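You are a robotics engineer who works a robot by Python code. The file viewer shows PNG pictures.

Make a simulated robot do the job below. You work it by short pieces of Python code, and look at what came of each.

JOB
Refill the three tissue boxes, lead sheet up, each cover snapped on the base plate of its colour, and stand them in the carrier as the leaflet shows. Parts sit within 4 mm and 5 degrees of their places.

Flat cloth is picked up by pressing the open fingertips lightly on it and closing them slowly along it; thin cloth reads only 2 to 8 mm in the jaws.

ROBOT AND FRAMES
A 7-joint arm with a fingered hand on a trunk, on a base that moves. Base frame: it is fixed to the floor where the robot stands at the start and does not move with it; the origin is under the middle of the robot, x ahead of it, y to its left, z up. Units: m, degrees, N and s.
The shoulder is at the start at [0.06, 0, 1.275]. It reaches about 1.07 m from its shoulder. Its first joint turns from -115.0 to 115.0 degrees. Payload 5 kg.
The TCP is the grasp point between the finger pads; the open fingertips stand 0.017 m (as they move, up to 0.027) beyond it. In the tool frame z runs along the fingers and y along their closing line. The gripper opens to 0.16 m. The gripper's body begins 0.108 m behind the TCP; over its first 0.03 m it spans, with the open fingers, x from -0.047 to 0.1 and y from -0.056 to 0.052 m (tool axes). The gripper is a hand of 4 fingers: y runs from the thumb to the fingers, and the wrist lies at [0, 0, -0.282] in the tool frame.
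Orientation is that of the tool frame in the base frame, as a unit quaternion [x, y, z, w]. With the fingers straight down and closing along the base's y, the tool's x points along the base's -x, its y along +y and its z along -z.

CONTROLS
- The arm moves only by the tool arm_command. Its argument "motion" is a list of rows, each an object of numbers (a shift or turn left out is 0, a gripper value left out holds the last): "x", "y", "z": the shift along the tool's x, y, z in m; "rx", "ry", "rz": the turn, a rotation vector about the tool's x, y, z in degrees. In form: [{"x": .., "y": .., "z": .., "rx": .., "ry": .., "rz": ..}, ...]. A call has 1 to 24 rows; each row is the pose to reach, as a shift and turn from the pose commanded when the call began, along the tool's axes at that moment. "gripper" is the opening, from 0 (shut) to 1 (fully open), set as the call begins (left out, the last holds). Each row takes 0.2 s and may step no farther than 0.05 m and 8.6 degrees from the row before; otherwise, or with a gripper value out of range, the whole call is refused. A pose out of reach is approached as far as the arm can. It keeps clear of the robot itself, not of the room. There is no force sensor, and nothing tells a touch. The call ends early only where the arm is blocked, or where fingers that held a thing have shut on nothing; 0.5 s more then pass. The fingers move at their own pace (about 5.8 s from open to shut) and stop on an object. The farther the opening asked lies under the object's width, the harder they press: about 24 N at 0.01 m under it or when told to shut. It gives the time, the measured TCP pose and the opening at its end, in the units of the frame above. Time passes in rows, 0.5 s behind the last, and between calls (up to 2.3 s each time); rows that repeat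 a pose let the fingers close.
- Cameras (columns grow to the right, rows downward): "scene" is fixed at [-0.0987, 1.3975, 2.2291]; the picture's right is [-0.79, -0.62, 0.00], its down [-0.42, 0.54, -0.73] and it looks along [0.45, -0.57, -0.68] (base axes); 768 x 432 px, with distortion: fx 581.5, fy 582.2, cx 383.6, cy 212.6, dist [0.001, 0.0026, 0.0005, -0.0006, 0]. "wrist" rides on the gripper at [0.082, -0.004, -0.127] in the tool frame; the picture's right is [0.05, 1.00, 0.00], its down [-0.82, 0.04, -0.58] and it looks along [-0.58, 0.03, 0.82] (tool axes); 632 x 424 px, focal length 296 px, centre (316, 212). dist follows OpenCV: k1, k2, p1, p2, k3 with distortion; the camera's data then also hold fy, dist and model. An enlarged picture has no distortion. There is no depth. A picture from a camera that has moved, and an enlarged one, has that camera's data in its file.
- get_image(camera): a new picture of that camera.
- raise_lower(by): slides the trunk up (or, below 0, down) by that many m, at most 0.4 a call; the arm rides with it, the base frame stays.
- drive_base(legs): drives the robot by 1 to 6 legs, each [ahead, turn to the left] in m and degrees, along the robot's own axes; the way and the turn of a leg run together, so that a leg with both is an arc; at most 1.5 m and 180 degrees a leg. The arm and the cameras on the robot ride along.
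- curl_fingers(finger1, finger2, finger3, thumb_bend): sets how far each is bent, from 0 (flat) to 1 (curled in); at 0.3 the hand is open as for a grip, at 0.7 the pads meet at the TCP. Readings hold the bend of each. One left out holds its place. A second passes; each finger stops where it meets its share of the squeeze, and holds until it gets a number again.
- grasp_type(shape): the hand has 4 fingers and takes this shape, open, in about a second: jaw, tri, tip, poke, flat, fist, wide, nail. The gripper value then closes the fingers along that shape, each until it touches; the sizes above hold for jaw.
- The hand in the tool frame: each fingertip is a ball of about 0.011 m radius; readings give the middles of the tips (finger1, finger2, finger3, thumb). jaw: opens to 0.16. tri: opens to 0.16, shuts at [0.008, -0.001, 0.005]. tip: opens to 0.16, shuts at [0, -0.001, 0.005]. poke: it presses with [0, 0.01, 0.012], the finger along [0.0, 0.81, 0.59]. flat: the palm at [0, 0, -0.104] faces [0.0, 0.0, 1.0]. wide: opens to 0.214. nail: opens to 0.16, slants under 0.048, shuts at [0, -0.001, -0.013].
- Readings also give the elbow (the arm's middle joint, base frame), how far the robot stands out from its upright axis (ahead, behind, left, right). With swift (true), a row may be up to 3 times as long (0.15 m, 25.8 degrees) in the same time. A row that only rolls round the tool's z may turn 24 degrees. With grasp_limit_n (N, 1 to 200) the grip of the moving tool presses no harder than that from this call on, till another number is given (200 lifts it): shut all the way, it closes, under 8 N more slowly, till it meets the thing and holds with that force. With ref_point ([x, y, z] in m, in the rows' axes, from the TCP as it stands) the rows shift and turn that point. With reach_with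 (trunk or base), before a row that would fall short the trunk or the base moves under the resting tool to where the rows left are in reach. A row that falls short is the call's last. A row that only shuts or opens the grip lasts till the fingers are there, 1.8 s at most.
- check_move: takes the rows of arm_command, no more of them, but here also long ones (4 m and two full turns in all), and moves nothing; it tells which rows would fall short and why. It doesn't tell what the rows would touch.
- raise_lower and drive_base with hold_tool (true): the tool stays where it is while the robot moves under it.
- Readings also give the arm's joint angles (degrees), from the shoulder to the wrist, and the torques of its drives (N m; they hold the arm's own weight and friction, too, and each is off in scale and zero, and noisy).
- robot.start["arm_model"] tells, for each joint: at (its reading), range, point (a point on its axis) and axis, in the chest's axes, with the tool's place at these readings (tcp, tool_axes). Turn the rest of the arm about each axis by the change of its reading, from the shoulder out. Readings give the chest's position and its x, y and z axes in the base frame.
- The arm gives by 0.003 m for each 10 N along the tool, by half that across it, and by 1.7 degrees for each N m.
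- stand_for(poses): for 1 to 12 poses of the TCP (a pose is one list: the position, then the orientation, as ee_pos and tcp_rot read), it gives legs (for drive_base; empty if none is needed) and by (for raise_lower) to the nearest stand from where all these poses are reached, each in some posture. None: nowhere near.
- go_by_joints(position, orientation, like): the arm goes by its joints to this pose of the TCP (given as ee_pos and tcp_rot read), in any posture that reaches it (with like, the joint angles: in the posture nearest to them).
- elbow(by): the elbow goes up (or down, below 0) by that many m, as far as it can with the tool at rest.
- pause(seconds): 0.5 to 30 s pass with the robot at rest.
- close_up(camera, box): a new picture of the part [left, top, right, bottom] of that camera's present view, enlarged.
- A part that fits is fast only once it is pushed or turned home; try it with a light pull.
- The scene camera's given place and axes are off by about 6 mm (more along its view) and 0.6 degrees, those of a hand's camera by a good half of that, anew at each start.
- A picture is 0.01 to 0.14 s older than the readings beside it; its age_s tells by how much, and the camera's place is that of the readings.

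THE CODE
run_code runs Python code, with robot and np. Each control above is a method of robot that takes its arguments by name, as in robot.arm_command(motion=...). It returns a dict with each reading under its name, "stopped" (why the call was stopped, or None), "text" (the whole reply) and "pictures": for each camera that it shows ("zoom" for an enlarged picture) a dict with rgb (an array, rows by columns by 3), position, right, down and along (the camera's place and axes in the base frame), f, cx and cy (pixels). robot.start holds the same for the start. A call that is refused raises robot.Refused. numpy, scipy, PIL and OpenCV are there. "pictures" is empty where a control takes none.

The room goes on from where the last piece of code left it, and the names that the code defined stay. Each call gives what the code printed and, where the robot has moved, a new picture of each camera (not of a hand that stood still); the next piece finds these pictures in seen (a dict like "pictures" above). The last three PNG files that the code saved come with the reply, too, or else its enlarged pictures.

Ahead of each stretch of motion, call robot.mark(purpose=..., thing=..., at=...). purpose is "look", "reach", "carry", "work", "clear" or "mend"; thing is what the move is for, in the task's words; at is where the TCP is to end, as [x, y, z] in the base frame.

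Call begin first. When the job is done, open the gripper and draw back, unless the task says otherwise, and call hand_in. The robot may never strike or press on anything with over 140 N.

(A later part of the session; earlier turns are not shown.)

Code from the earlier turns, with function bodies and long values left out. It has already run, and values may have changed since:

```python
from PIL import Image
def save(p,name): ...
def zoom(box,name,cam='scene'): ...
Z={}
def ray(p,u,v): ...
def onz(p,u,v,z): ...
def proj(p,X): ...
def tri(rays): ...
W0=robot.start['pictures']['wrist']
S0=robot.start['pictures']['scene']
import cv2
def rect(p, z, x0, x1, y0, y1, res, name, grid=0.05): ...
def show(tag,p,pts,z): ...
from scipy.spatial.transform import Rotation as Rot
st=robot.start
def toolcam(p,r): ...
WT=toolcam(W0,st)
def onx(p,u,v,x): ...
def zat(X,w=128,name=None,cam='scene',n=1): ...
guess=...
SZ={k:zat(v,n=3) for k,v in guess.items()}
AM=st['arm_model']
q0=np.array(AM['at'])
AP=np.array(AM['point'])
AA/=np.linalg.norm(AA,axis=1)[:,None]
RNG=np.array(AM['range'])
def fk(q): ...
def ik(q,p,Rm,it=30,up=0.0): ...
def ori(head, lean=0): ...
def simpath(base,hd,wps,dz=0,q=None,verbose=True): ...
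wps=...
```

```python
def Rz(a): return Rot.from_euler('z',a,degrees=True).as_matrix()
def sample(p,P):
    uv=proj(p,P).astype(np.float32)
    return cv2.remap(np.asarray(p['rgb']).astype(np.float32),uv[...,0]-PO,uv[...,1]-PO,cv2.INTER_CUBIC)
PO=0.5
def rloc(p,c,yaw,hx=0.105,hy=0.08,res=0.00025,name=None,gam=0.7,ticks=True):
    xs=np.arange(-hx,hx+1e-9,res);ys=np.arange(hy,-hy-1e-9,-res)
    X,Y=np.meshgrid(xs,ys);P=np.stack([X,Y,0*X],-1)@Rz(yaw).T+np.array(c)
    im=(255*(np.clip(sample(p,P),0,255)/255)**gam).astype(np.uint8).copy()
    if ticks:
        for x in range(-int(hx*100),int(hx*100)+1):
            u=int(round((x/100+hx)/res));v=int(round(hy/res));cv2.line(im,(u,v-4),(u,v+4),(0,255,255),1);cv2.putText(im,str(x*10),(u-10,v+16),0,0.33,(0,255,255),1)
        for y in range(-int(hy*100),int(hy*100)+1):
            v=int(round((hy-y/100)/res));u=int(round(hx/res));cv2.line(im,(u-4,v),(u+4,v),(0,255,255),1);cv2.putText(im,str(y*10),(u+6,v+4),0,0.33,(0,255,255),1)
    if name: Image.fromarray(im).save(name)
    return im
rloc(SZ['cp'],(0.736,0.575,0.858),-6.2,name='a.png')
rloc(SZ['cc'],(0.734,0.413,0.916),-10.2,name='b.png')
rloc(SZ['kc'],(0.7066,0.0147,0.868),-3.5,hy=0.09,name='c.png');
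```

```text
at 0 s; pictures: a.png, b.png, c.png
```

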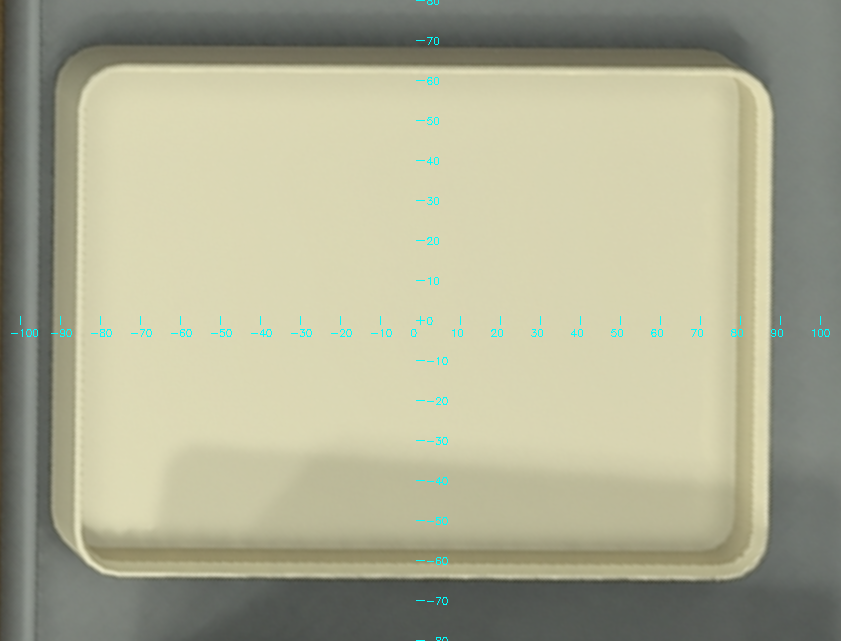

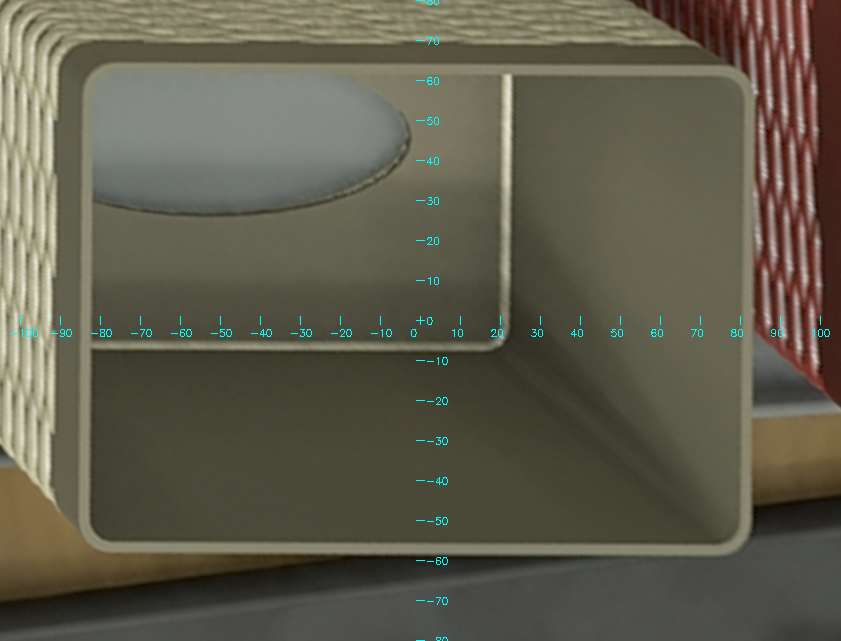

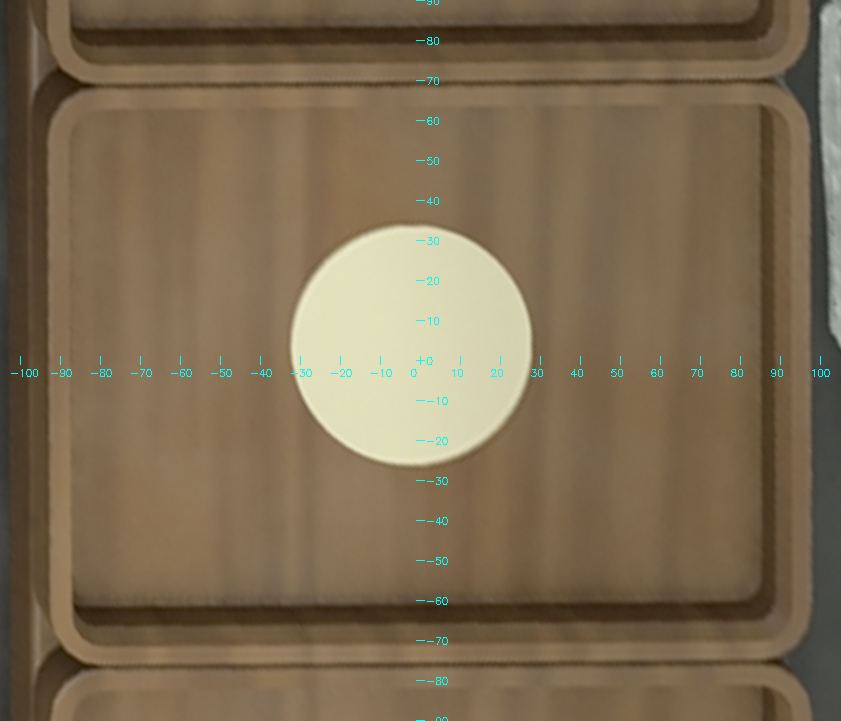

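```python
def flipw(c,h,pick,place):
    return [('pick',pick),('up',(pick[0]-0.03,pick[1],1.02,pick[3],pick[4])),('set',(c[0],c[1],0.955,h,75)),('over',(c[0],c[1],1.04,h,0)),('rep',(c[0],c[1],0.955,h,-78)),('up',(c[0],c[1],1.05,h,-70)),('hover',(place[0],place[1],1.03,-4,12)),('place',(place[0],place[1],0.92,-4,12))]
for dz in(-0.12,):
  for h in (-63,117):
    print('----',dz,h)
    c=(0.72,0.50)
    simpath((0.23,0.27),10,wps[:6]+flipw(c,h,(0.708,0.42,0.905,-10,-15),(0.733,0.013))+flipw(c,h,(0.903,0.415,0.905,-8,-15),(0.725,-0.133))+flipw(c,h,(0.94,0.737,0.905,-4,-15),(0.742,0.158)),dz=dz)
im=S0['rgb'].copy()
for z in (0.0,0.2,0.3):
    a=np.linspace(0,2*np.pi,80);uv=proj(S0,np.c_[0.3*np.cos(a),0.3*np.sin(a),0*a+z]);cv2.polylines(im,[uv.astype(np.int32)],True,(255,255,0),1)
Image.fromarray(im).resize((1536,864)).save('a.png')
```

```text
---- -0.12 -63
rp [-31.  54.   8.  72. -25.  64. -50.] err 0.0000 margin [ 65.  35. 129.  21. 139. 100.  47.]
kr [  57.   40.    2.   95.  -16.   52. -143.] err 0.0000 margin [ 55.  45. 140.  24. 143. 112.  29.]
gp [-15.  63.   0.  54. -21.  75. -81.] err 0.0000 margin [ 64.  52. 145.  39. 143.  89.  39.]
kg [  26.   26.    0.  122.  -10.   37. -111.] err 0.0000 margin [ 86.  44. 146.  25. 145.  99.  61.]
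s3 [ 39.  59. -11.  59.  -9.  73. -55.] err 0.0000 margin [ 73.  47. 136.  30. 155.  91.  66.]
kr [ 45.  39. -13.  95.  -3.  55.  26.] err 0.0000 margin [ 67.  57. 134.  52. 155.  94. 128.]
pick [-34.  20. -22. 134.  -8.  17. 123.] err 0.0000 margin [ 71.  35. 125.  11. 156. 117.  49.]
up [-39.   1. -24. 134. -25.  39. 127.] err 0.0000 margin [ 73.  19. 123.  12. 139. 125.  45.]
set [ 12.  53.  -1.  98.  22. 110.  79.] err 0.0000 margin [ 76.  27. 121.  22. 142.  54.  59.]
over [-31.  16. -16. 110. -12.  64. 158.] err 0.0000 margin [ 81.  34. 131.  36. 139.  62.  14.]
rep [-56.  56. -13.  97. -83. 104. 209.] err 0.0000 margin [ 56.  35. 130.  36.  81.  60. -38.]
up [-47.  39.  -2. 102. -90. 109. 201.] err 0.0000 margin [ 58.  57. 137.  45.  74.  55. -37.]
hover [ 22.  29. -21.  94. -19.  82.  36.] err 0.0000 margin [ 74.  16. 123.   9.  77.  74. -37.]
place [ 34.  37.  -6.  98. -20.  66.  48.] err 0.0000 margin [ 78.  48. 129.  49. 144.  84. 124.]
pick [ -9.  37.  -5. 100. -15.  34. 110.] err 0.0000 margin [ 81.  50. 142.  40. 147. 103.  62.]
up [ -8.  24.  -2. 103. -20.  47. 107.] err 0.0000 margin [104.  42. 143.  44. 144. 117.  62.]
set [ 17.  53.   6.  98.  21. 105.  83.] err 0.0000 margin [ 95.  46. 141.  49. 143.  59.  68.]
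over [-28.  16. -12. 110. -13.  64. 159.] err 0.0000 margin [ 84.  34. 135.  36. 140.  65.  13.]
rep [-56.  56. -12.  97. -84. 104. 209.] err 0.0000 margin [ 56.  35. 133.  36.  80.  60. -38.]
up [-47.  39.  -2. 102. -90. 110. 201.] err 0.0000 margin [ 58.  57. 138.  45.  74.  54. -37.]
hover [ 36.  41. -23.  76. -19.  90.  20.] err 0.0000 margin [ 75.  15. 114.   5.  77.  74. -38.]
place [ 47.  46.  -4.  80. -25.  75.  35.] err 0.0000 margin [ 65.  59. 128.  67. 139.  76. 137.]
pick [-30.  63.  -3.  50. -27.  66. 119.] err 0.0000 margin [ 72.  50. 144.  41. 137.  98.  53.]
up [-31.  52.  -1.  54. -31.  75. 117.] err 0.0000 margin [ 81.  70. 144.  49. 133.  89.  53.]
set [ 17.  53.   6.  98.  21. 105.  84.] err 0.0000 margin [ 85.  68. 141.  49. 136.  59.  58.]
over [-27.  16. -12. 110. -13.  64. 159.] err 0.0000 margin [ 85.  34. 135.  36. 140.  66.  13.]
rep [-56.  56. -12.  97. -84. 104. 209.] err 0.0000 margin [ 56.  35. 133.  36.  80.  60. -38.]
up [-47.  39.  -2. 102. -90. 110. 201.] err 0.0000 margin [ 58.  57. 138.  45.  74.  54. -37.]
hover [ 15.  22. -11. 103. -20.  79.  55.] err 0.0000 margin [ 73.  19. 135.  12.  77.  72. -35.]
place [ 21.  32.  -4. 107. -17.  62.  63.] err 0.0000 margin [ 91.  41. 137.  40. 144.  87. 109.]
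---- -0.12 117
rp [-31.  54.   8.  72. -25.  64. -50.] err 0.0000 margin [ 65.  35. 129.  21. 139. 100.  47.]
kr [  57.   40.    2.   95.  -16.   52. -143.] err 0.0000 margin [ 55.  45. 140.  24. 143. 112.  29.]
gp [-15.  63.   0.  54. -21.  75. -81.] err 0.0000 margin [ 64.  52. 145.  39. 143.  89.  39.]
kg [  26.   26.    0.  122.  -10.   37. -111.] err 0.0000 margin [ 86.  44. 146.  25. 145.  99.  61.]
s3 [ 39.  59. -11.  59.  -9.  73. -55.] err 0.0000 margin [ 73.  47. 136.  30. 155.  91.  66.]
kr [ 45.  39. -13.  95.  -3.  55.  26.] err 0.0000 margin [ 67.  57. 134.  52. 155.  94. 128.]
pick [-34.  20. -22. 134.  -8.  17. 123.] err 0.0000 margin [ 71.  35. 125.  11. 156. 117.  49.]
up [-39.   1. -24. 134. -25.  39. 127.] err 0.0000 margin [ 73.  19. 123.  12. 139. 125.  45.]
set [-51.  53.  -6.  98. -87. 105.  30.] err 0.0000 margin [ 61.  26. 123.  21.  77.  58.  83.]
over [ -6.  16.  12. 110. -21.  64. -14.] err 0.0000 margin [ 66.  34. 135.  36.  81.  66. 141.]
rep [ 21.  56.  11.  97.  19. 105. -95.] err 0.0000 margin [ 91.  35. 133.  36. 144.  59.  77.]
up [ 12.  39.   1. 102.  20. 110. -92.] err 0.0000 margin [ 93.  57. 139.  45. 144.  54.  75.]
hover [ 15.  31. -32.  94. -13.  83.  31.] err 0.0000 margin [ 97.  25. 114.  18. 129.  67.  86.]
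place [ 32.  37.  -8.  98. -18.  66.  47.] err 0.0000 margin [ 80.  49. 120.  49. 146.  84. 125.]
pick [ -9.  37.  -6. 100. -14.  34. 109.] err 0.0000 margin [ 83.  50. 141.  40. 148. 103.  63.]
up [ -8.  24.  -3. 103. -20.  47. 107.] err 0.0000 margin [103.  42. 142.  44. 144. 117.  63.]
set [-48.  53.  -2.  98. -91. 108.  30.] err 0.0000 margin [ 64.  46. 142.  49.  73.  53.  90.]
over [ -4.  16.  15. 110. -22.  64. -13.] err 0.0000 margin [ 69.  34. 132.  36.  77.  63. 141.]
rep [ 22.  56.  12.  97.  19. 104. -95.] err 0.0000 margin [ 90.  35. 131.  36. 144.  60.  77.]
up [ 12.  39.   1. 102.  20. 110. -92.] err 0.0000 margin [ 93.  57. 138.  45. 144.  54.  76.]
hover [ 31.  42. -32.  76. -14.  91.  16.] err 0.0000 margin [ 81.  29. 112.  23. 134.  66.  85.]
place [ 46.  46.  -6.  80. -24.  75.  34.] err 0.0000 margin [ 66.  60. 121.  67. 140.  76. 138.]
pick [-30.  63.  -3.  50. -26.  66. 119.] err 0.0000 margin [ 73.  50. 144.  41. 138.  98.  53.]
up [-31.  52.  -1.  54. -31.  75. 117.] err 0.0000 margin [ 81.  70. 144.  49. 133.  89.  53.]
set [-49.  53.  -3.  98. -90. 107.  30.] err 0.0000 margin [ 63.  70. 142.  38.  74.  32.  79.]
over [ -5.  16.  14. 110. -22.  64. -13.] err 0.0000 margin [ 68.  34. 133.  36.  78.  64. 141.]
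rep [ 22.  56.  12.  97.  19. 104. -95.] err 0.0000 margin [ 90.  35. 131.  36. 144.  60.  77.]
up [ 12.  39.   1. 102.  20. 110. -92.] err 0.0000 margin [ 93.  57. 138.  45. 144.  54.  76.]
hover [  1.  24. -28. 103. -14.  80.  49.] err 0.0000 margin [101.  22. 119.  16. 124.  69.  88.]
place [ 16.  32.  -9. 107. -13.  63.  60.] err 0.0000 margin [ 96.  43. 122.  40. 150.  87. 112.]
at 0 s; pictures: a.png
```

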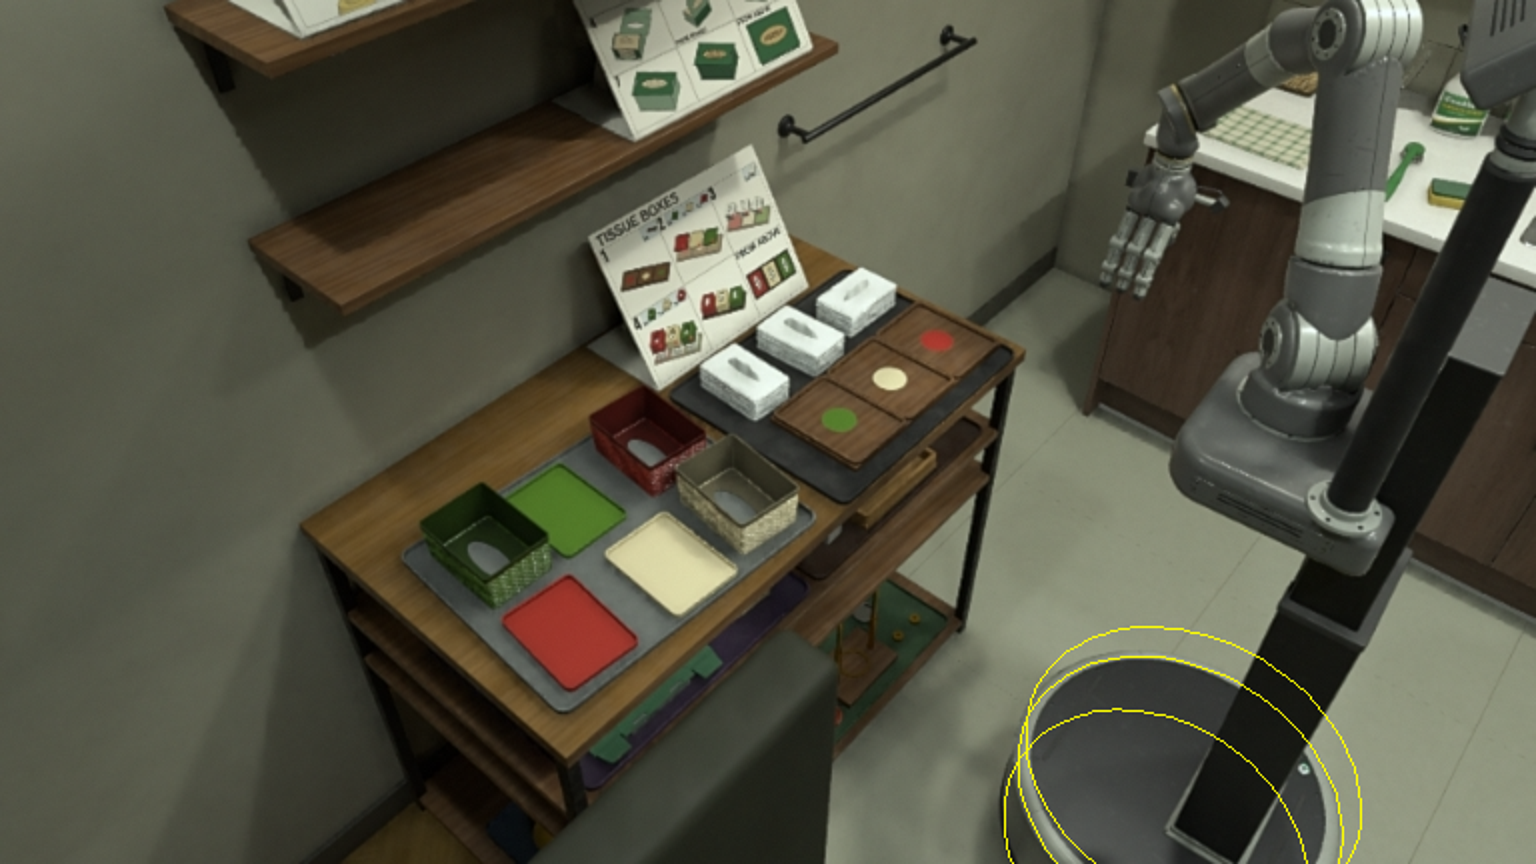

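```python
LOG=[];VIEWS={}
def rec(r,tag=''):
    global last
    last=r;LOG.append((tag,{k:v for k,v in r.items() if k not in('pictures','text')}))
    print(tag,'t',r.get('t'),'stop',r.get('stopped'),'pos',r.get('ee_pos'),'rot',r.get('tcp_rot'),'w',r.get('gripper_width'),'\n  q',r.get('joint angles'),'tq',r.get('joint torques'),'base',r.get('robot x, y, heading'),'chest',r.get('chest position'))
    return r
def wv(tag,name=None,n=1):
    ims=[robot.get_image(camera='wrist')['pictures']['wrist'] for i in range(n)]
    p=dict(ims[0]);p['rgb']=np.mean([i['rgb'] for i in ims],0).round().astype(np.uint8);p['r']=LOG[-1][1]
    VIEWS[tag]=p
    if name: save(p,name)
    return p
robot.mark(purpose='reach',thing='base plates',at=[0.72,0.11,1.09])
r=rec(robot.drive_base(legs=[[0,79.2]]),'turn');print(r['text'])
wv('turn');
```

```text
turn t 3.7 stop None pos [0.3835, 0.3398, 1.0924] rot [-0.642, 0.767, 0.0, 0.001] w 0.1599 
  q [56.1, 19.7, 15.2, 116.6, -21.0, 52.0, -140.1] tq [1.84, -17.9, 1.15, -4.09, -0.07, 0.3, -0.5] base [0.0012, 0.002, 79.6] chest [0.0002, 0.0011, 1.2755]
t: 3.7
ee_pos: [0.3835, 0.3398, 1.0924]
tcp_rot: [-0.642, 0.767, 0.0, 0.001]
gripper_width: 0.1599
shape: jaw
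bend: [0.3, 0.3, 0.3, 0.3]
fingertips: [[0.0297, 0.0893, 0.0066], [0.0001, 0.0899, 0.0065], [-0.0298, 0.0899, 0.0056], [0.0, -0.0913, 0.0042]]
joint angles: [56.1, 19.7, 15.2, 116.6, -21.0, 52.0, -140.1]
joint torques: [1.84, -17.9, 1.15, -4.09, -0.07, 0.3, -0.5]
elbow: [0.157, 0.134, 1.6278]
trunk travel left (down, up): [-0.884, 0.106]
robot x, y, heading: [0.0012, 0.002, 79.6]
stands out: [0.47, 0.302, 0.345, 0.426]
chest position: [0.0002, 0.0011, 1.2755]
chest axes: [[0.1764, 0.9843, 0.0], [-0.9843, 0.1764, 0.0001], [0.0001, 0.0, 1.0]]
at 4 s; pictures: scene, wrist
```

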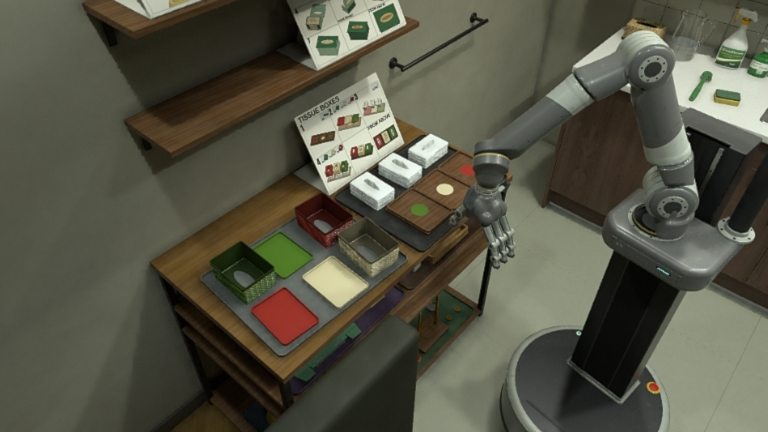

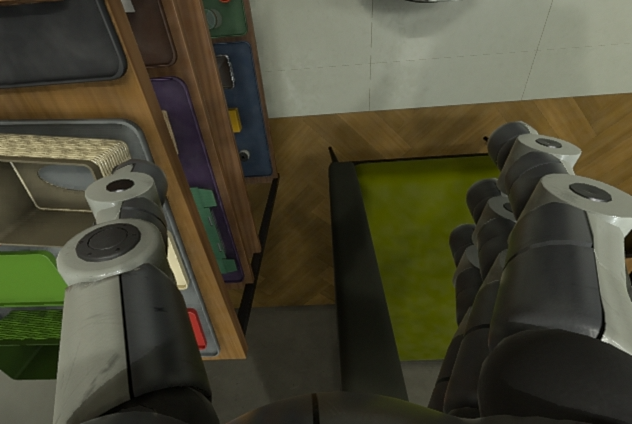

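```python
for uv in [(331,148),(486,137)]: print(onz(VIEWS['turn'],*uv,0))
r=rec(robot.drive_base(legs=[[0.371,-60]]),'arc')
wv('arc',n=3);
```

```text
[0.3761 0.7781 0.    ]
[-0.2866  0.8118  0.    ]
arc t 7.1 stop None pos [0.7162, 0.1001, 1.0921] rot [-0.163, 0.987, 0.0, 0.001] w 0.1599 
  q [56.2, 19.7, 15.2, 116.6, -21.0, 52.0, -140.3] tq [0.9, -16.69, 0.89, -4.24, -0.2, 0.37, -0.48] base [0.2322, 0.2723, 18.9] chest [0.2331, 0.2706, 1.2747]
at 7 s; pictures: scene, wrist
```

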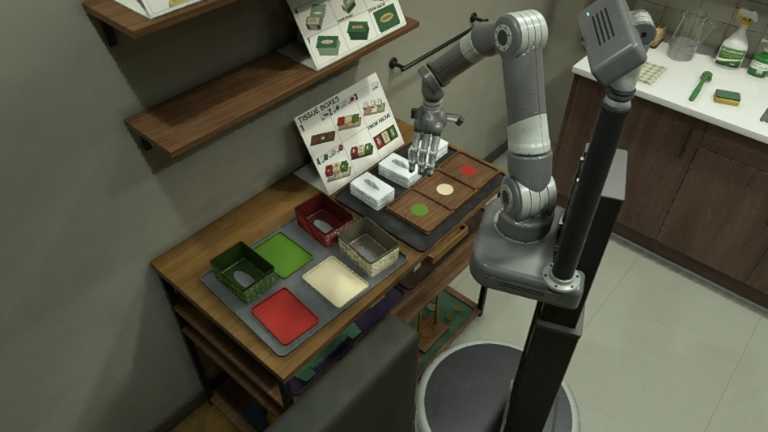

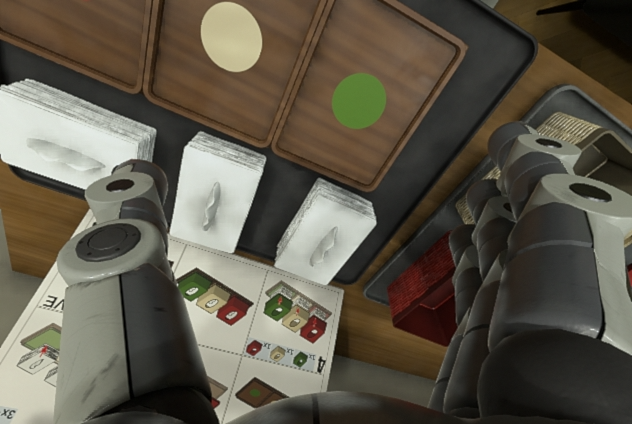

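```python
def mosaic(tag,k=3,name=None):
    base=robot.get_image(camera='wrist')['pictures']['wrist']
    H,W=424,632;out=np.zeros((H*k,W*k,3),np.float32);wt=np.zeros((H*k,W*k,1),np.float32)
    p=dict(base);p['f']=base['f']*k;p['cx']=base['cx']*k;p['cy']=base['cy']*k
    U,V=np.meshgrid(np.arange(W*k)+0.5,np.arange(H*k)+0.5)
    for i in range(k):
        for j in range(k):
            box=[max(0,int(W*j/k)-2),max(0,int(H*i/k)-2),min(W,int(W*(j+1)/k)+2),min(H,int(H*(i+1)/k)+2)]
            z=robot.close_up(camera='wrist',box=box)['pictures']['zoom']
            u=((U-p['cx'])/p['f']*z['f']+z['cx']-0.5).astype(np.float32);v=((V-p['cy'])/p['f']*z['f']+z['cy']-0.5).astype(np.float32)
            h,w=z['rgb'].shape[:2];m=((u>-0.6)&(u<w-0.4)&(v>-0.6)&(v<h-0.4))[...,None]
            out+=m*cv2.remap(z['rgb'].astype(np.float32),u,v,cv2.INTER_LINEAR,borderMode=cv2.BORDER_REPLICATE);wt+=m
    p['rgb']=(out/np.maximum(wt,1)).round().astype(np.uint8);p['r']=LOG[-1][1];VIEWS[tag]=p
    if name: save(p,name)
    return p
import time;t0=time.time()
p=mosaic('arc',name='a.png');print(time.time()-t0)
print({k:toolcam(p,p['r'])[k] for k in('position','right','down','along')})
robot.mark(purpose='reach',thing='base plates',at=[0.716,0.10,0.992])
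r=rec(robot.raise_lower(by=-0.10),'lower')
p=mosaic('low');
print({k:toolcam(p,p['r'])[k] for k in('position','right','down','along')})
```

```text
8.962278366088867
{'position': array([ 0.081 , -0.0046, -0.1274]), 'right': array([ 0.0529,  0.9986, -0.0021]), 'down': array([-0.8171,  0.042 , -0.5748]), 'along': array([-0.574 ,  0.0322,  0.8182])}
lower t 8.9 stop None pos [0.7158, 0.1007, 0.9916] rot [-0.163, 0.987, 0.0, 0.001] w 0.1599 
  q [56.2, 19.7, 15.3, 116.5, -21.0, 52.0, -140.4] tq [0.36, -17.74, 0.62, -4.38, -0.2, 0.05, -0.34] base [0.2322, 0.2723, 18.9] chest [0.2322, 0.2717, 1.1754]
{'position': array([ 0.0818, -0.0064, -0.128 ]), 'right': array([0.0532, 0.9985, 0.0007]), 'down': array([-0.8163,  0.0439, -0.576 ]), 'along': array([-0.5753,  0.03  ,  0.8174])}
at 9 s; pictures: scene, wrist, a.png
```

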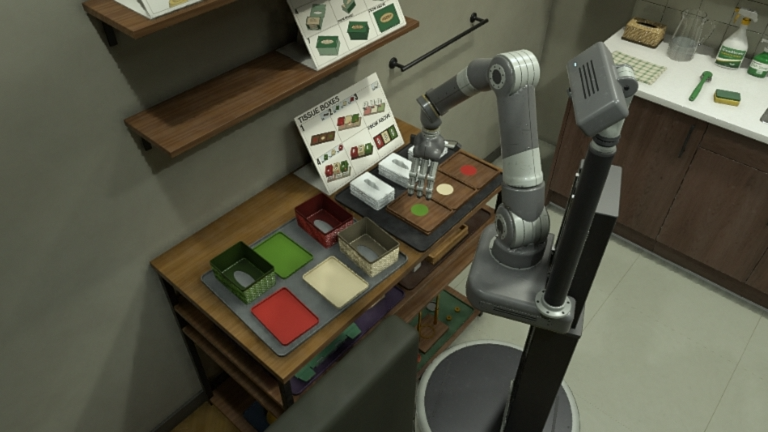

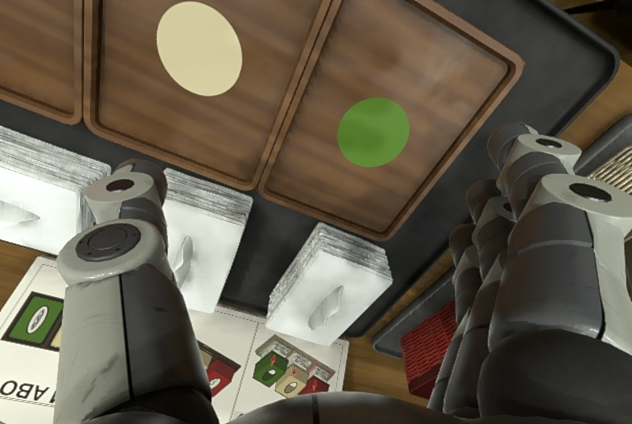

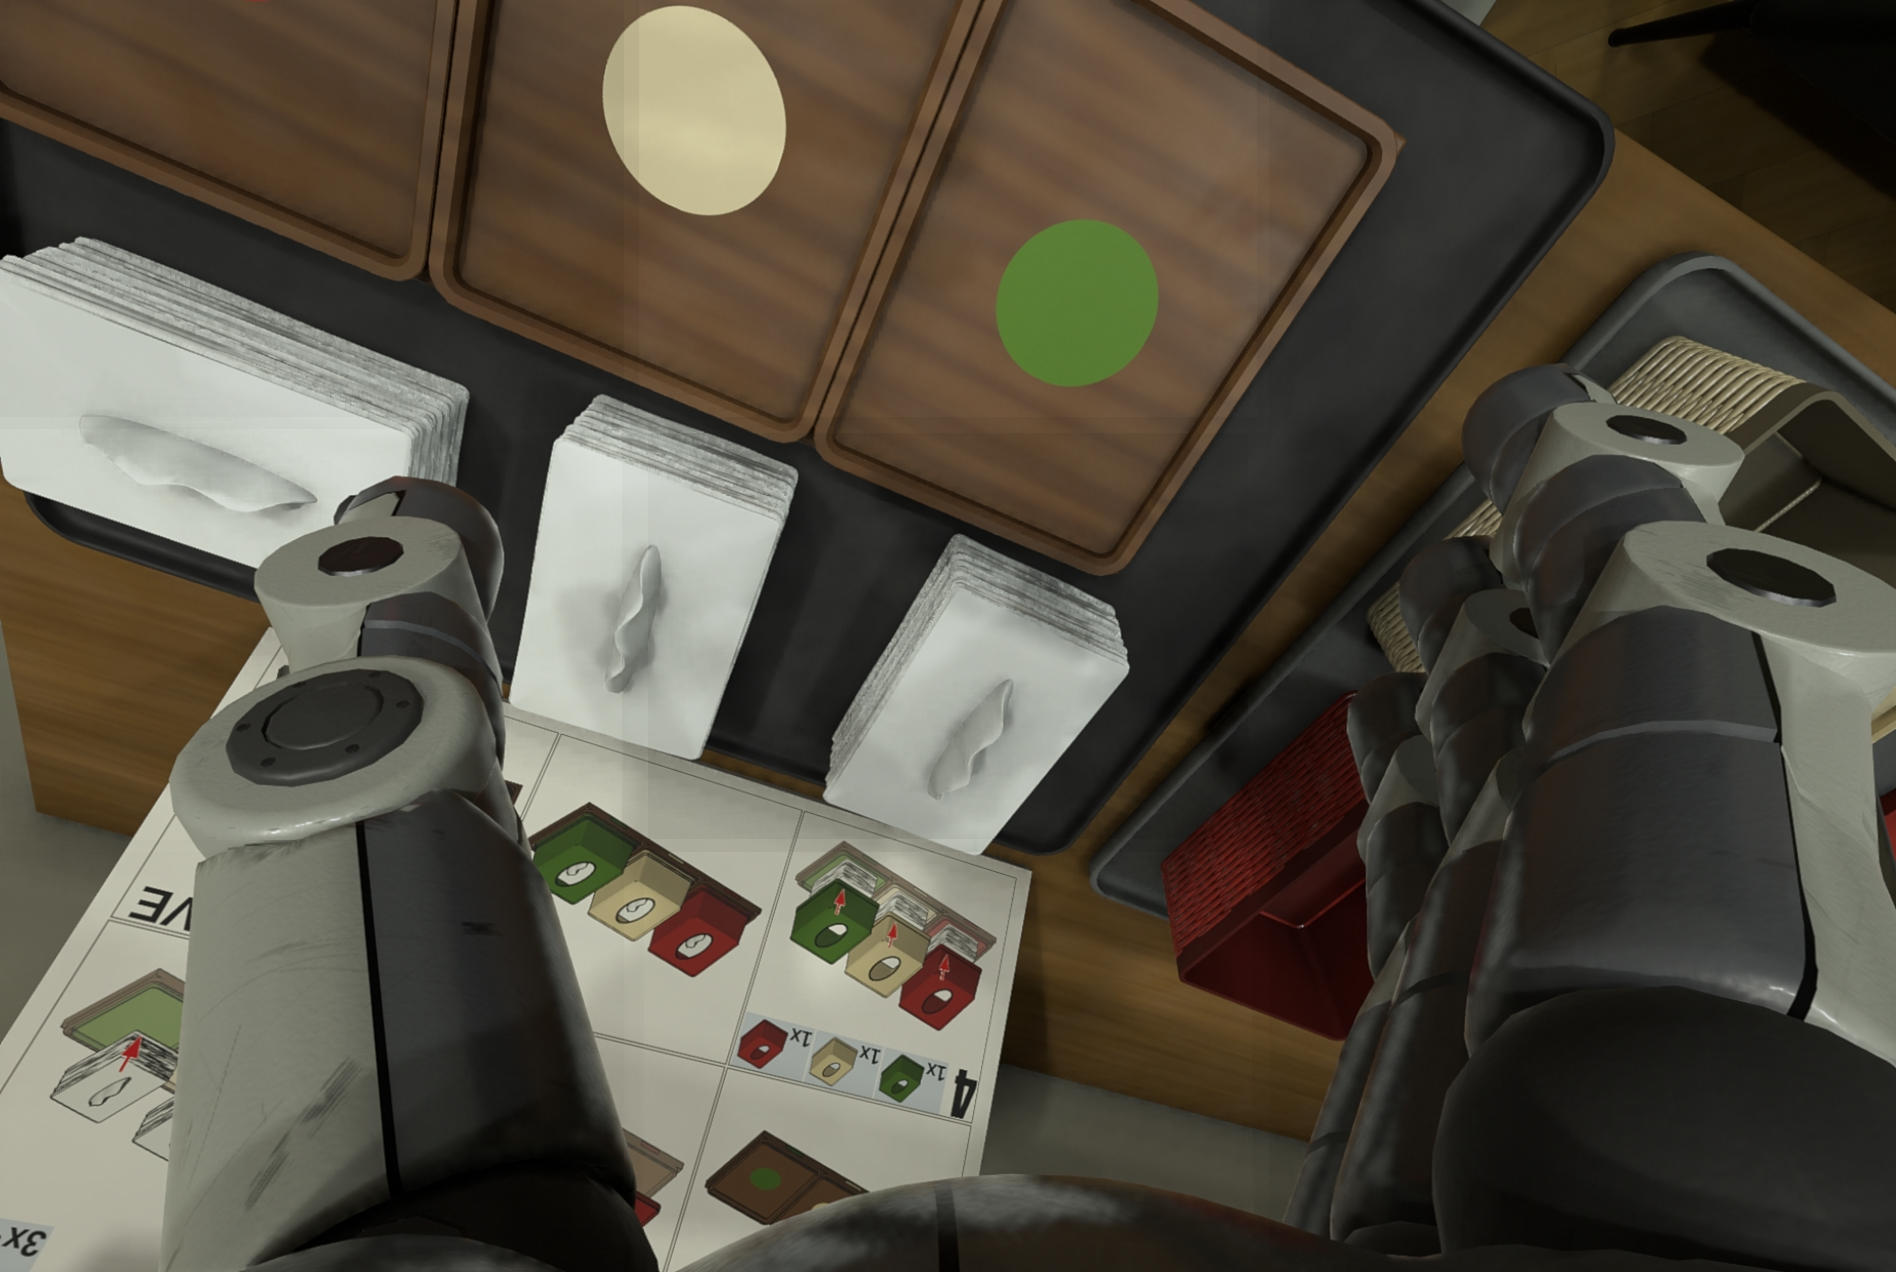

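```python
from scipy.optimize import least_squares
from scipy.ndimage import gaussian_filter1d
for k in('arc','low'):print([VIEWS[k][a] for a in('position','right','along')])
print([seen['wrist'][a] for a in('position','right','along')])
def dotpts(p,c,r=0.03,rng=0.016,n=48):
    a=np.linspace(0,2*np.pi,n,endpoint=False);c=np.array(c,float)
    for it,rg in enumerate((rng,0.004)):
        s=np.linspace(-rg,rg,161)
        P=c+(r+s)[None,:,None]*np.stack([np.cos(a),np.sin(a),0*a],-1)[:,None,:]
        g=np.linalg.norm(gaussian_filter1d(sample(p,P),3,axis=1,order=1),axis=-1)
        i=g.argmax(1);w=np.where(np.abs(np.arange(161)[None]-i[:,None])<12,np.maximum(g-0.5*g.max(1,keepdims=True),0),0)
        E=(P*w[...,None]).sum(1)/(w.sum(1)[:,None]+1e-12)
        f=least_squares(lambda x:np.linalg.norm(E[:,:2]-x[:2],axis=1)-x[2],[c[0],c[1],r],loss='cauchy',f_scale=0.0004)
        c[:2]=f.x[:2];r=f.x[2]
    ok=np.abs(f.fun)<0.0008
    print(c,round(r,5),ok.sum(),f.fun[ok].std().round(5))
    return proj(p,E[ok])
Z['w0']['r']=st;VIEWS['w0']=Z['w0']
DOT=[]
for v,p,j,c in [('arc',VIEWS['arc'],0,guess['kc']),('arc',VIEWS['arc'],1,guess['kg']),('low',VIEWS['low'],0,guess['kc']),('low',VIEWS['low'],1,guess['kg']),('w0',Z['w0'],-1,guess['kr']),('S',SZ['kr'],-1,guess['kr']),('S',SZ['kc'],0,guess['kc']),('S',SZ['kg'],1,guess['kg'])]:
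    print(v,j,end=' ');DOT.append((v,p,j,dotpts(p,(c[0],c[1],0.861))))
Image.fromarray(np.zeros((4,4,3),np.uint8)).save('a.png')
```

```text
[array([0.6407, 0.0697, 1.2193]), array([-0.3712,  0.9286,  0.0017]), array([ 0.5348,  0.2153, -0.8171])]
[array([0.6401, 0.0683, 1.1194]), array([-0.3714,  0.9284, -0.0011]), array([ 0.5367,  0.2136, -0.8163])]
[array([0.6401, 0.0683, 1.1194]), array([-0.3714,  0.9284, -0.0011]), array([ 0.5367,  0.2136, -0.8163])]
arc 0 [ 0.7014 -0.0006  0.861 ] 0.03159 43 5e-05
arc 1 [0.71   0.1525 0.861 ] 0.03167 48 5e-05
low 0 [ 0.7027 -0.0038  0.861 ] 0.03216 42 5e-05
low 1 [0.7114 0.1521 0.861 ] 0.03223 48 5e-05
w0 -1 [ 0.7102 -0.1329  0.861 ] 0.03186 48 0.00032
S -1 [ 0.7006 -0.1334  0.861 ] 0.03007 48 0.00018
S 0 [0.7087 0.0115 0.861 ] 0.03012 48 8e-05
S 1 [0.7169 0.1567 0.861 ] 0.03009 48 0.00011
at 9 s; pictures: none, as the robot has not moved
```

```python
def Tof(r): return np.array(r['ee_pos']),Rot.from_quat(r['tcp_rot']).as_matrix()
def camM(p): return np.array([p['right'],p['down'],p['along']]).T
TC=[toolcam(p,p['r']) for p in (VIEWS['w0'],VIEWS['turn'],VIEWS['arc'],VIEWS['low'])]
CP0=np.mean([t['position'] for t in TC],0);CR0=Rot.from_matrix([camM(t) for t in TC]).mean().as_matrix();print(CP0,CR0)
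CP0=np.array([0.082,-0.0043,-0.1272])
def mk(p,pos,M):
    q=dict(p);q['position']=pos;q['right'],q['down'],q['along']=M.T;return q
def ballcirc(p,c,r=0.011):
    d=c-p['position'];L=np.linalg.norm(d);d=d/L;e1=np.cross(d,[1,0.1,0]);e1/=np.linalg.norm(e1);e2=np.cross(d,e1);a=np.linspace(0,2*np.pi,60)
    return proj(p,c-d*r*r/L+r*np.sqrt(1-(r/L)**2)*(np.outer(np.cos(a),e1)+np.outer(np.sin(a),e2)))
def pl(im,uv,col=(255,255,0),closed=True): cv2.polylines(im,[((uv-0.5)*16).round().astype(np.int32)],closed,col,1,cv2.LINE_AA,4)
ft=np.mean([l[1]['fingertips'] for l in LOG]+[st['fingertips']],0);print(ft)
p=mk(VIEWS['low'],CP0,CR0);im=(255*(p['rgb']/255)**0.6).astype(np.uint8)
for c in ft: pl(im,ballcirc(p,c))
Image.fromarray(np.hstack([im[300:900,200:700],im[300:900,1250:1850]])).save('a.png')
t,R=Tof(last);p=zat(t+[0,0,0.02]);SZ['hand']=p;im=p['rgb'].copy()
for c in ft: pl(im,ballcirc(p,t+R@c))
Image.fromarray(im).resize((1536,870)).save('b.png')
```

```text
[ 0.0818 -0.0049 -0.1275] [[ 0.0524 -0.8168 -0.5745]
 [ 0.9986  0.0429  0.0302]
 [-0.     -0.5753  0.8179]]
[[ 0.0301  0.0896  0.0061]
 [-0.0002  0.0899  0.0062]
 [-0.0298  0.0901  0.0059]
 [ 0.     -0.0913  0.0042]]
at 9 s; pictures: a.png, b.png
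```

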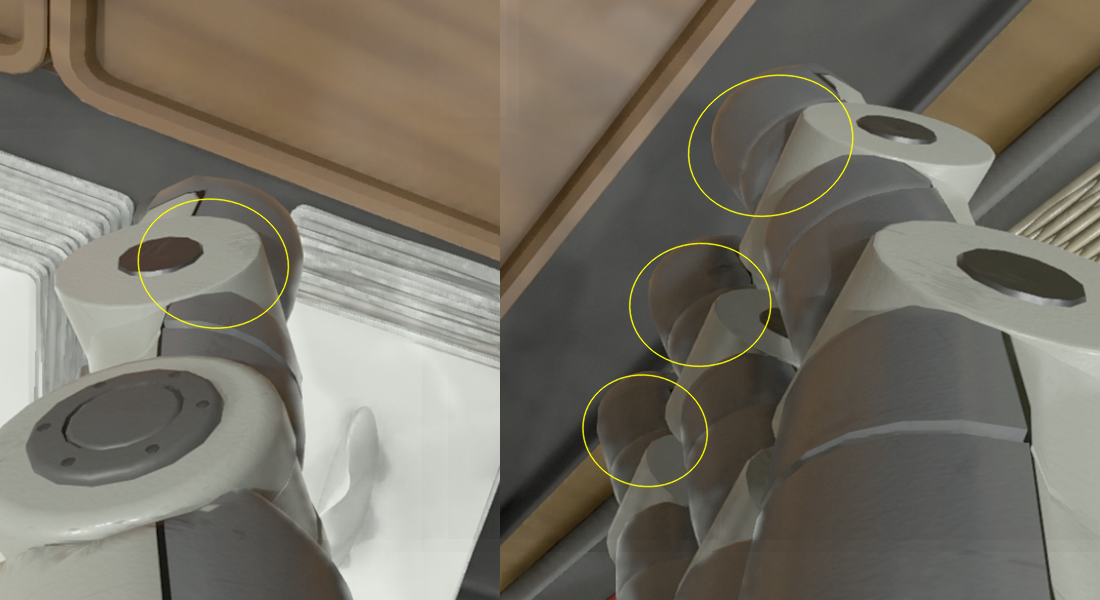

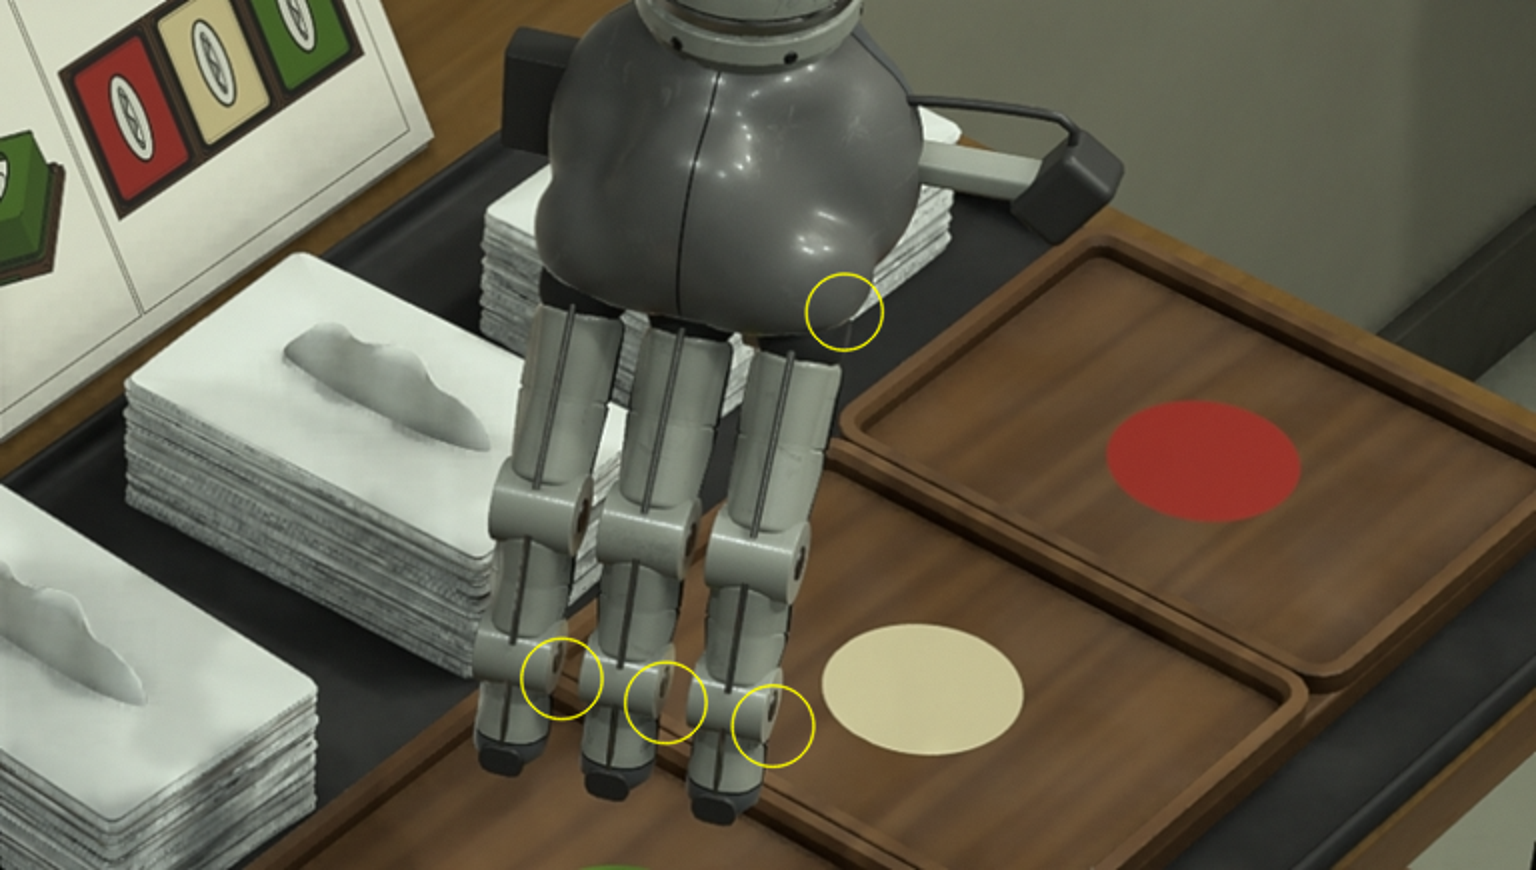

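```python
def rv(v): return Rot.from_rotvec(v).as_matrix()
def toolpose(p):
    # fuse the TCP reading and the picture's own camera reading
    t,R=Tof(p['r']);R2=camM(p)@CR0.T
    Rm=Rot.from_matrix([R,R2]).mean().as_matrix()
    t2=np.array(p['position'])-Rm@CP0
    return 0.6*t+0.4*t2,Rm
PAR={};PRI={}
def addpar(k,v,s=None):
    PAR[k]=np.array(v,float)
    if s is not None: PRI[k]=(np.array(v,float),np.ones(len(PAR[k]))*np.array(s))
addpar('W',np.zeros(6),[0.003]*3+[0.006]*3);addpar('S',np.zeros(6),[0.008]*3+[0.01]*3)
def cam(v,p=None,P=None):
    P=PAR if P is None else P
    if v=='S':
        return mk(p,S0['position']+P['S'][:3],rv(P['S'][3:])@camM(p))
    if 'TP' not in VIEWS[v]: VIEWS[v]['TP']=toolpose(VIEWS[v])
    t,R=VIEWS[v]['TP'];d=P.get('v'+v,np.zeros(6));t=t+d[:3];R=rv(d[3:])@R
    return mk(VIEWS[v] if p is None else p,t+R@(CP0+P['W'][:3]),R@rv(P['W'][3:])@CR0)
def useview(v,s=1):
    if v!='S' and 'v'+v not in PAR: addpar('v'+v,np.zeros(6),np.array([0.0005]*3+[0.001]*3)*s)
def back(p,uv,z):
    uv=np.atleast_2d(np.array(uv,float));d=np.array(p['along'])+np.outer((uv[:,0]-p['cx'])/p['f'],p['right'])+np.outer((uv[:,1]-p['cy'])/p.get('fy',p['f']),p['down'])
    return p['position']+d*((z-p['position'][2])/d[:,2])[:,None]
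OBS={}
def solve(verbose=True):
    ks=list(PAR);n=np.cumsum([0]+[len(PAR[k]) for k in ks])
    def un(x): return {k:x[n[i]:n[i+1]] for i,k in enumerate(ks)}
    def F(x):
        P=un(x);return np.concatenate([np.ravel(f(P)) for f in OBS.values()]+[(P[k]-m)/s for k,(m,s) in PRI.items()])
    f=least_squares(F,np.concatenate([PAR[k] for k in ks]),x_scale='jac',max_nfev=25)
    PAR.update(un(f.x));sd=un(np.sqrt(np.diag(np.linalg.pinv(f.jac.T@f.jac))))
    if verbose:
        for k in ks:
            if not k.startswith('pt'): print(k,PAR[k],'+-',sd[k]) if not k.startswith('v') else print(k,(PAR[k]/PRI[k][1]).round(1))
        print({k:round(float(np.sqrt(np.mean(np.square(g(PAR))))),2) for k,g in OBS.items()})
addpar('K',[0.70,0.005,0.878,-3.3,0.146,0.03])
def pocket(j,P=None):
    K=(PAR if P is None else P)['K'];return K[:3]+Rz(K[3])@[0,j*K[4],0]
def adddot(v,p,j,uv,s=0.0004):
    useview(v)
    def f(P):
        c=pocket(j,P);return (np.linalg.norm(back(cam(v,p,P),uv,c[2])-c,axis=1)-P['K'][5])/s
    OBS['dot%s%d'%(v,j)]=f
for v,p,j,uv in DOT: adddot(v,p,j,uv,0.001 if v in('S','w0') else 0.0003)
uvf=proj(mk(VIEWS['low'],CP0,CR0),ft[[1,3]])+[11,-11]
OBS['tipsW']=lambda P:(proj(mk(VIEWS['low'],CP0+P['W'][:3],rv(P['W'][3:])@CR0),ft[[1,3]])-uvf)/7
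tl,Rl=toolpose(VIEWS['low'])
OBS['tipsS']=lambda P:(proj(cam('S',SZ['hand'],P),tl+ft[:3]@Rl.T)-np.array([(362,392.5),(309,380),(256,367.5)]))/4
solve()
for a,b in [((773/2,707/2),(1647,429)),((800/2,565/2),(1772,575))]:
    X,e=tri([ray(cam('S',SZ['hand']),*a),ray(cam('low'),*b)]);print(Rl.T@(X-tl),e)
```

```text
W [-0.0017 -0.0014 -0.0017  0.0033  0.0017  0.0006] +- [0.0009 0.0009 0.0011 0.002  0.0025 0.0017]
S [ 0.0003 -0.0024  0.0051 -0.0073  0.0008 -0.0039] +- [0.0056 0.0037 0.0066 0.0022 0.0034 0.0023]
K [ 0.7001  0.0003  0.8796 -3.1843  0.1459  0.0301] +- [0.001  0.0009 0.0012 0.1    0.0003 0.0001]
varc [-0.1  0.  -0.7  0.   0.   0.2]
vlow [ 0.2 -0.2  1.1  0.  -0.1 -0.1]
vw0 [-0.  -0.  -0.2 -0.1  0.1 -0. ]
{'dotarc0': 0.15, 'dotarc1': 0.15, 'dotlow0': 0.13, 'dotlow1': 0.14, 'dotw0-1': 0.3, 'dotS-1': 0.19, 'dotS0': 0.07, 'dotS1': 0.09, 'tipsW': 0.24, 'tipsS': 0.38}
[ 0.0412  0.0861 -0.0203] [np.float64(2.7397361570894697e-05), np.float64(2.7397361570858064e-05)]
[ 0.042   0.0719 -0.0591] [np.float64(7.468212702925344e-05), np.float64(7.468212702913461e-05)]
at 9 s; pictures: none, as the robot has not moved
```

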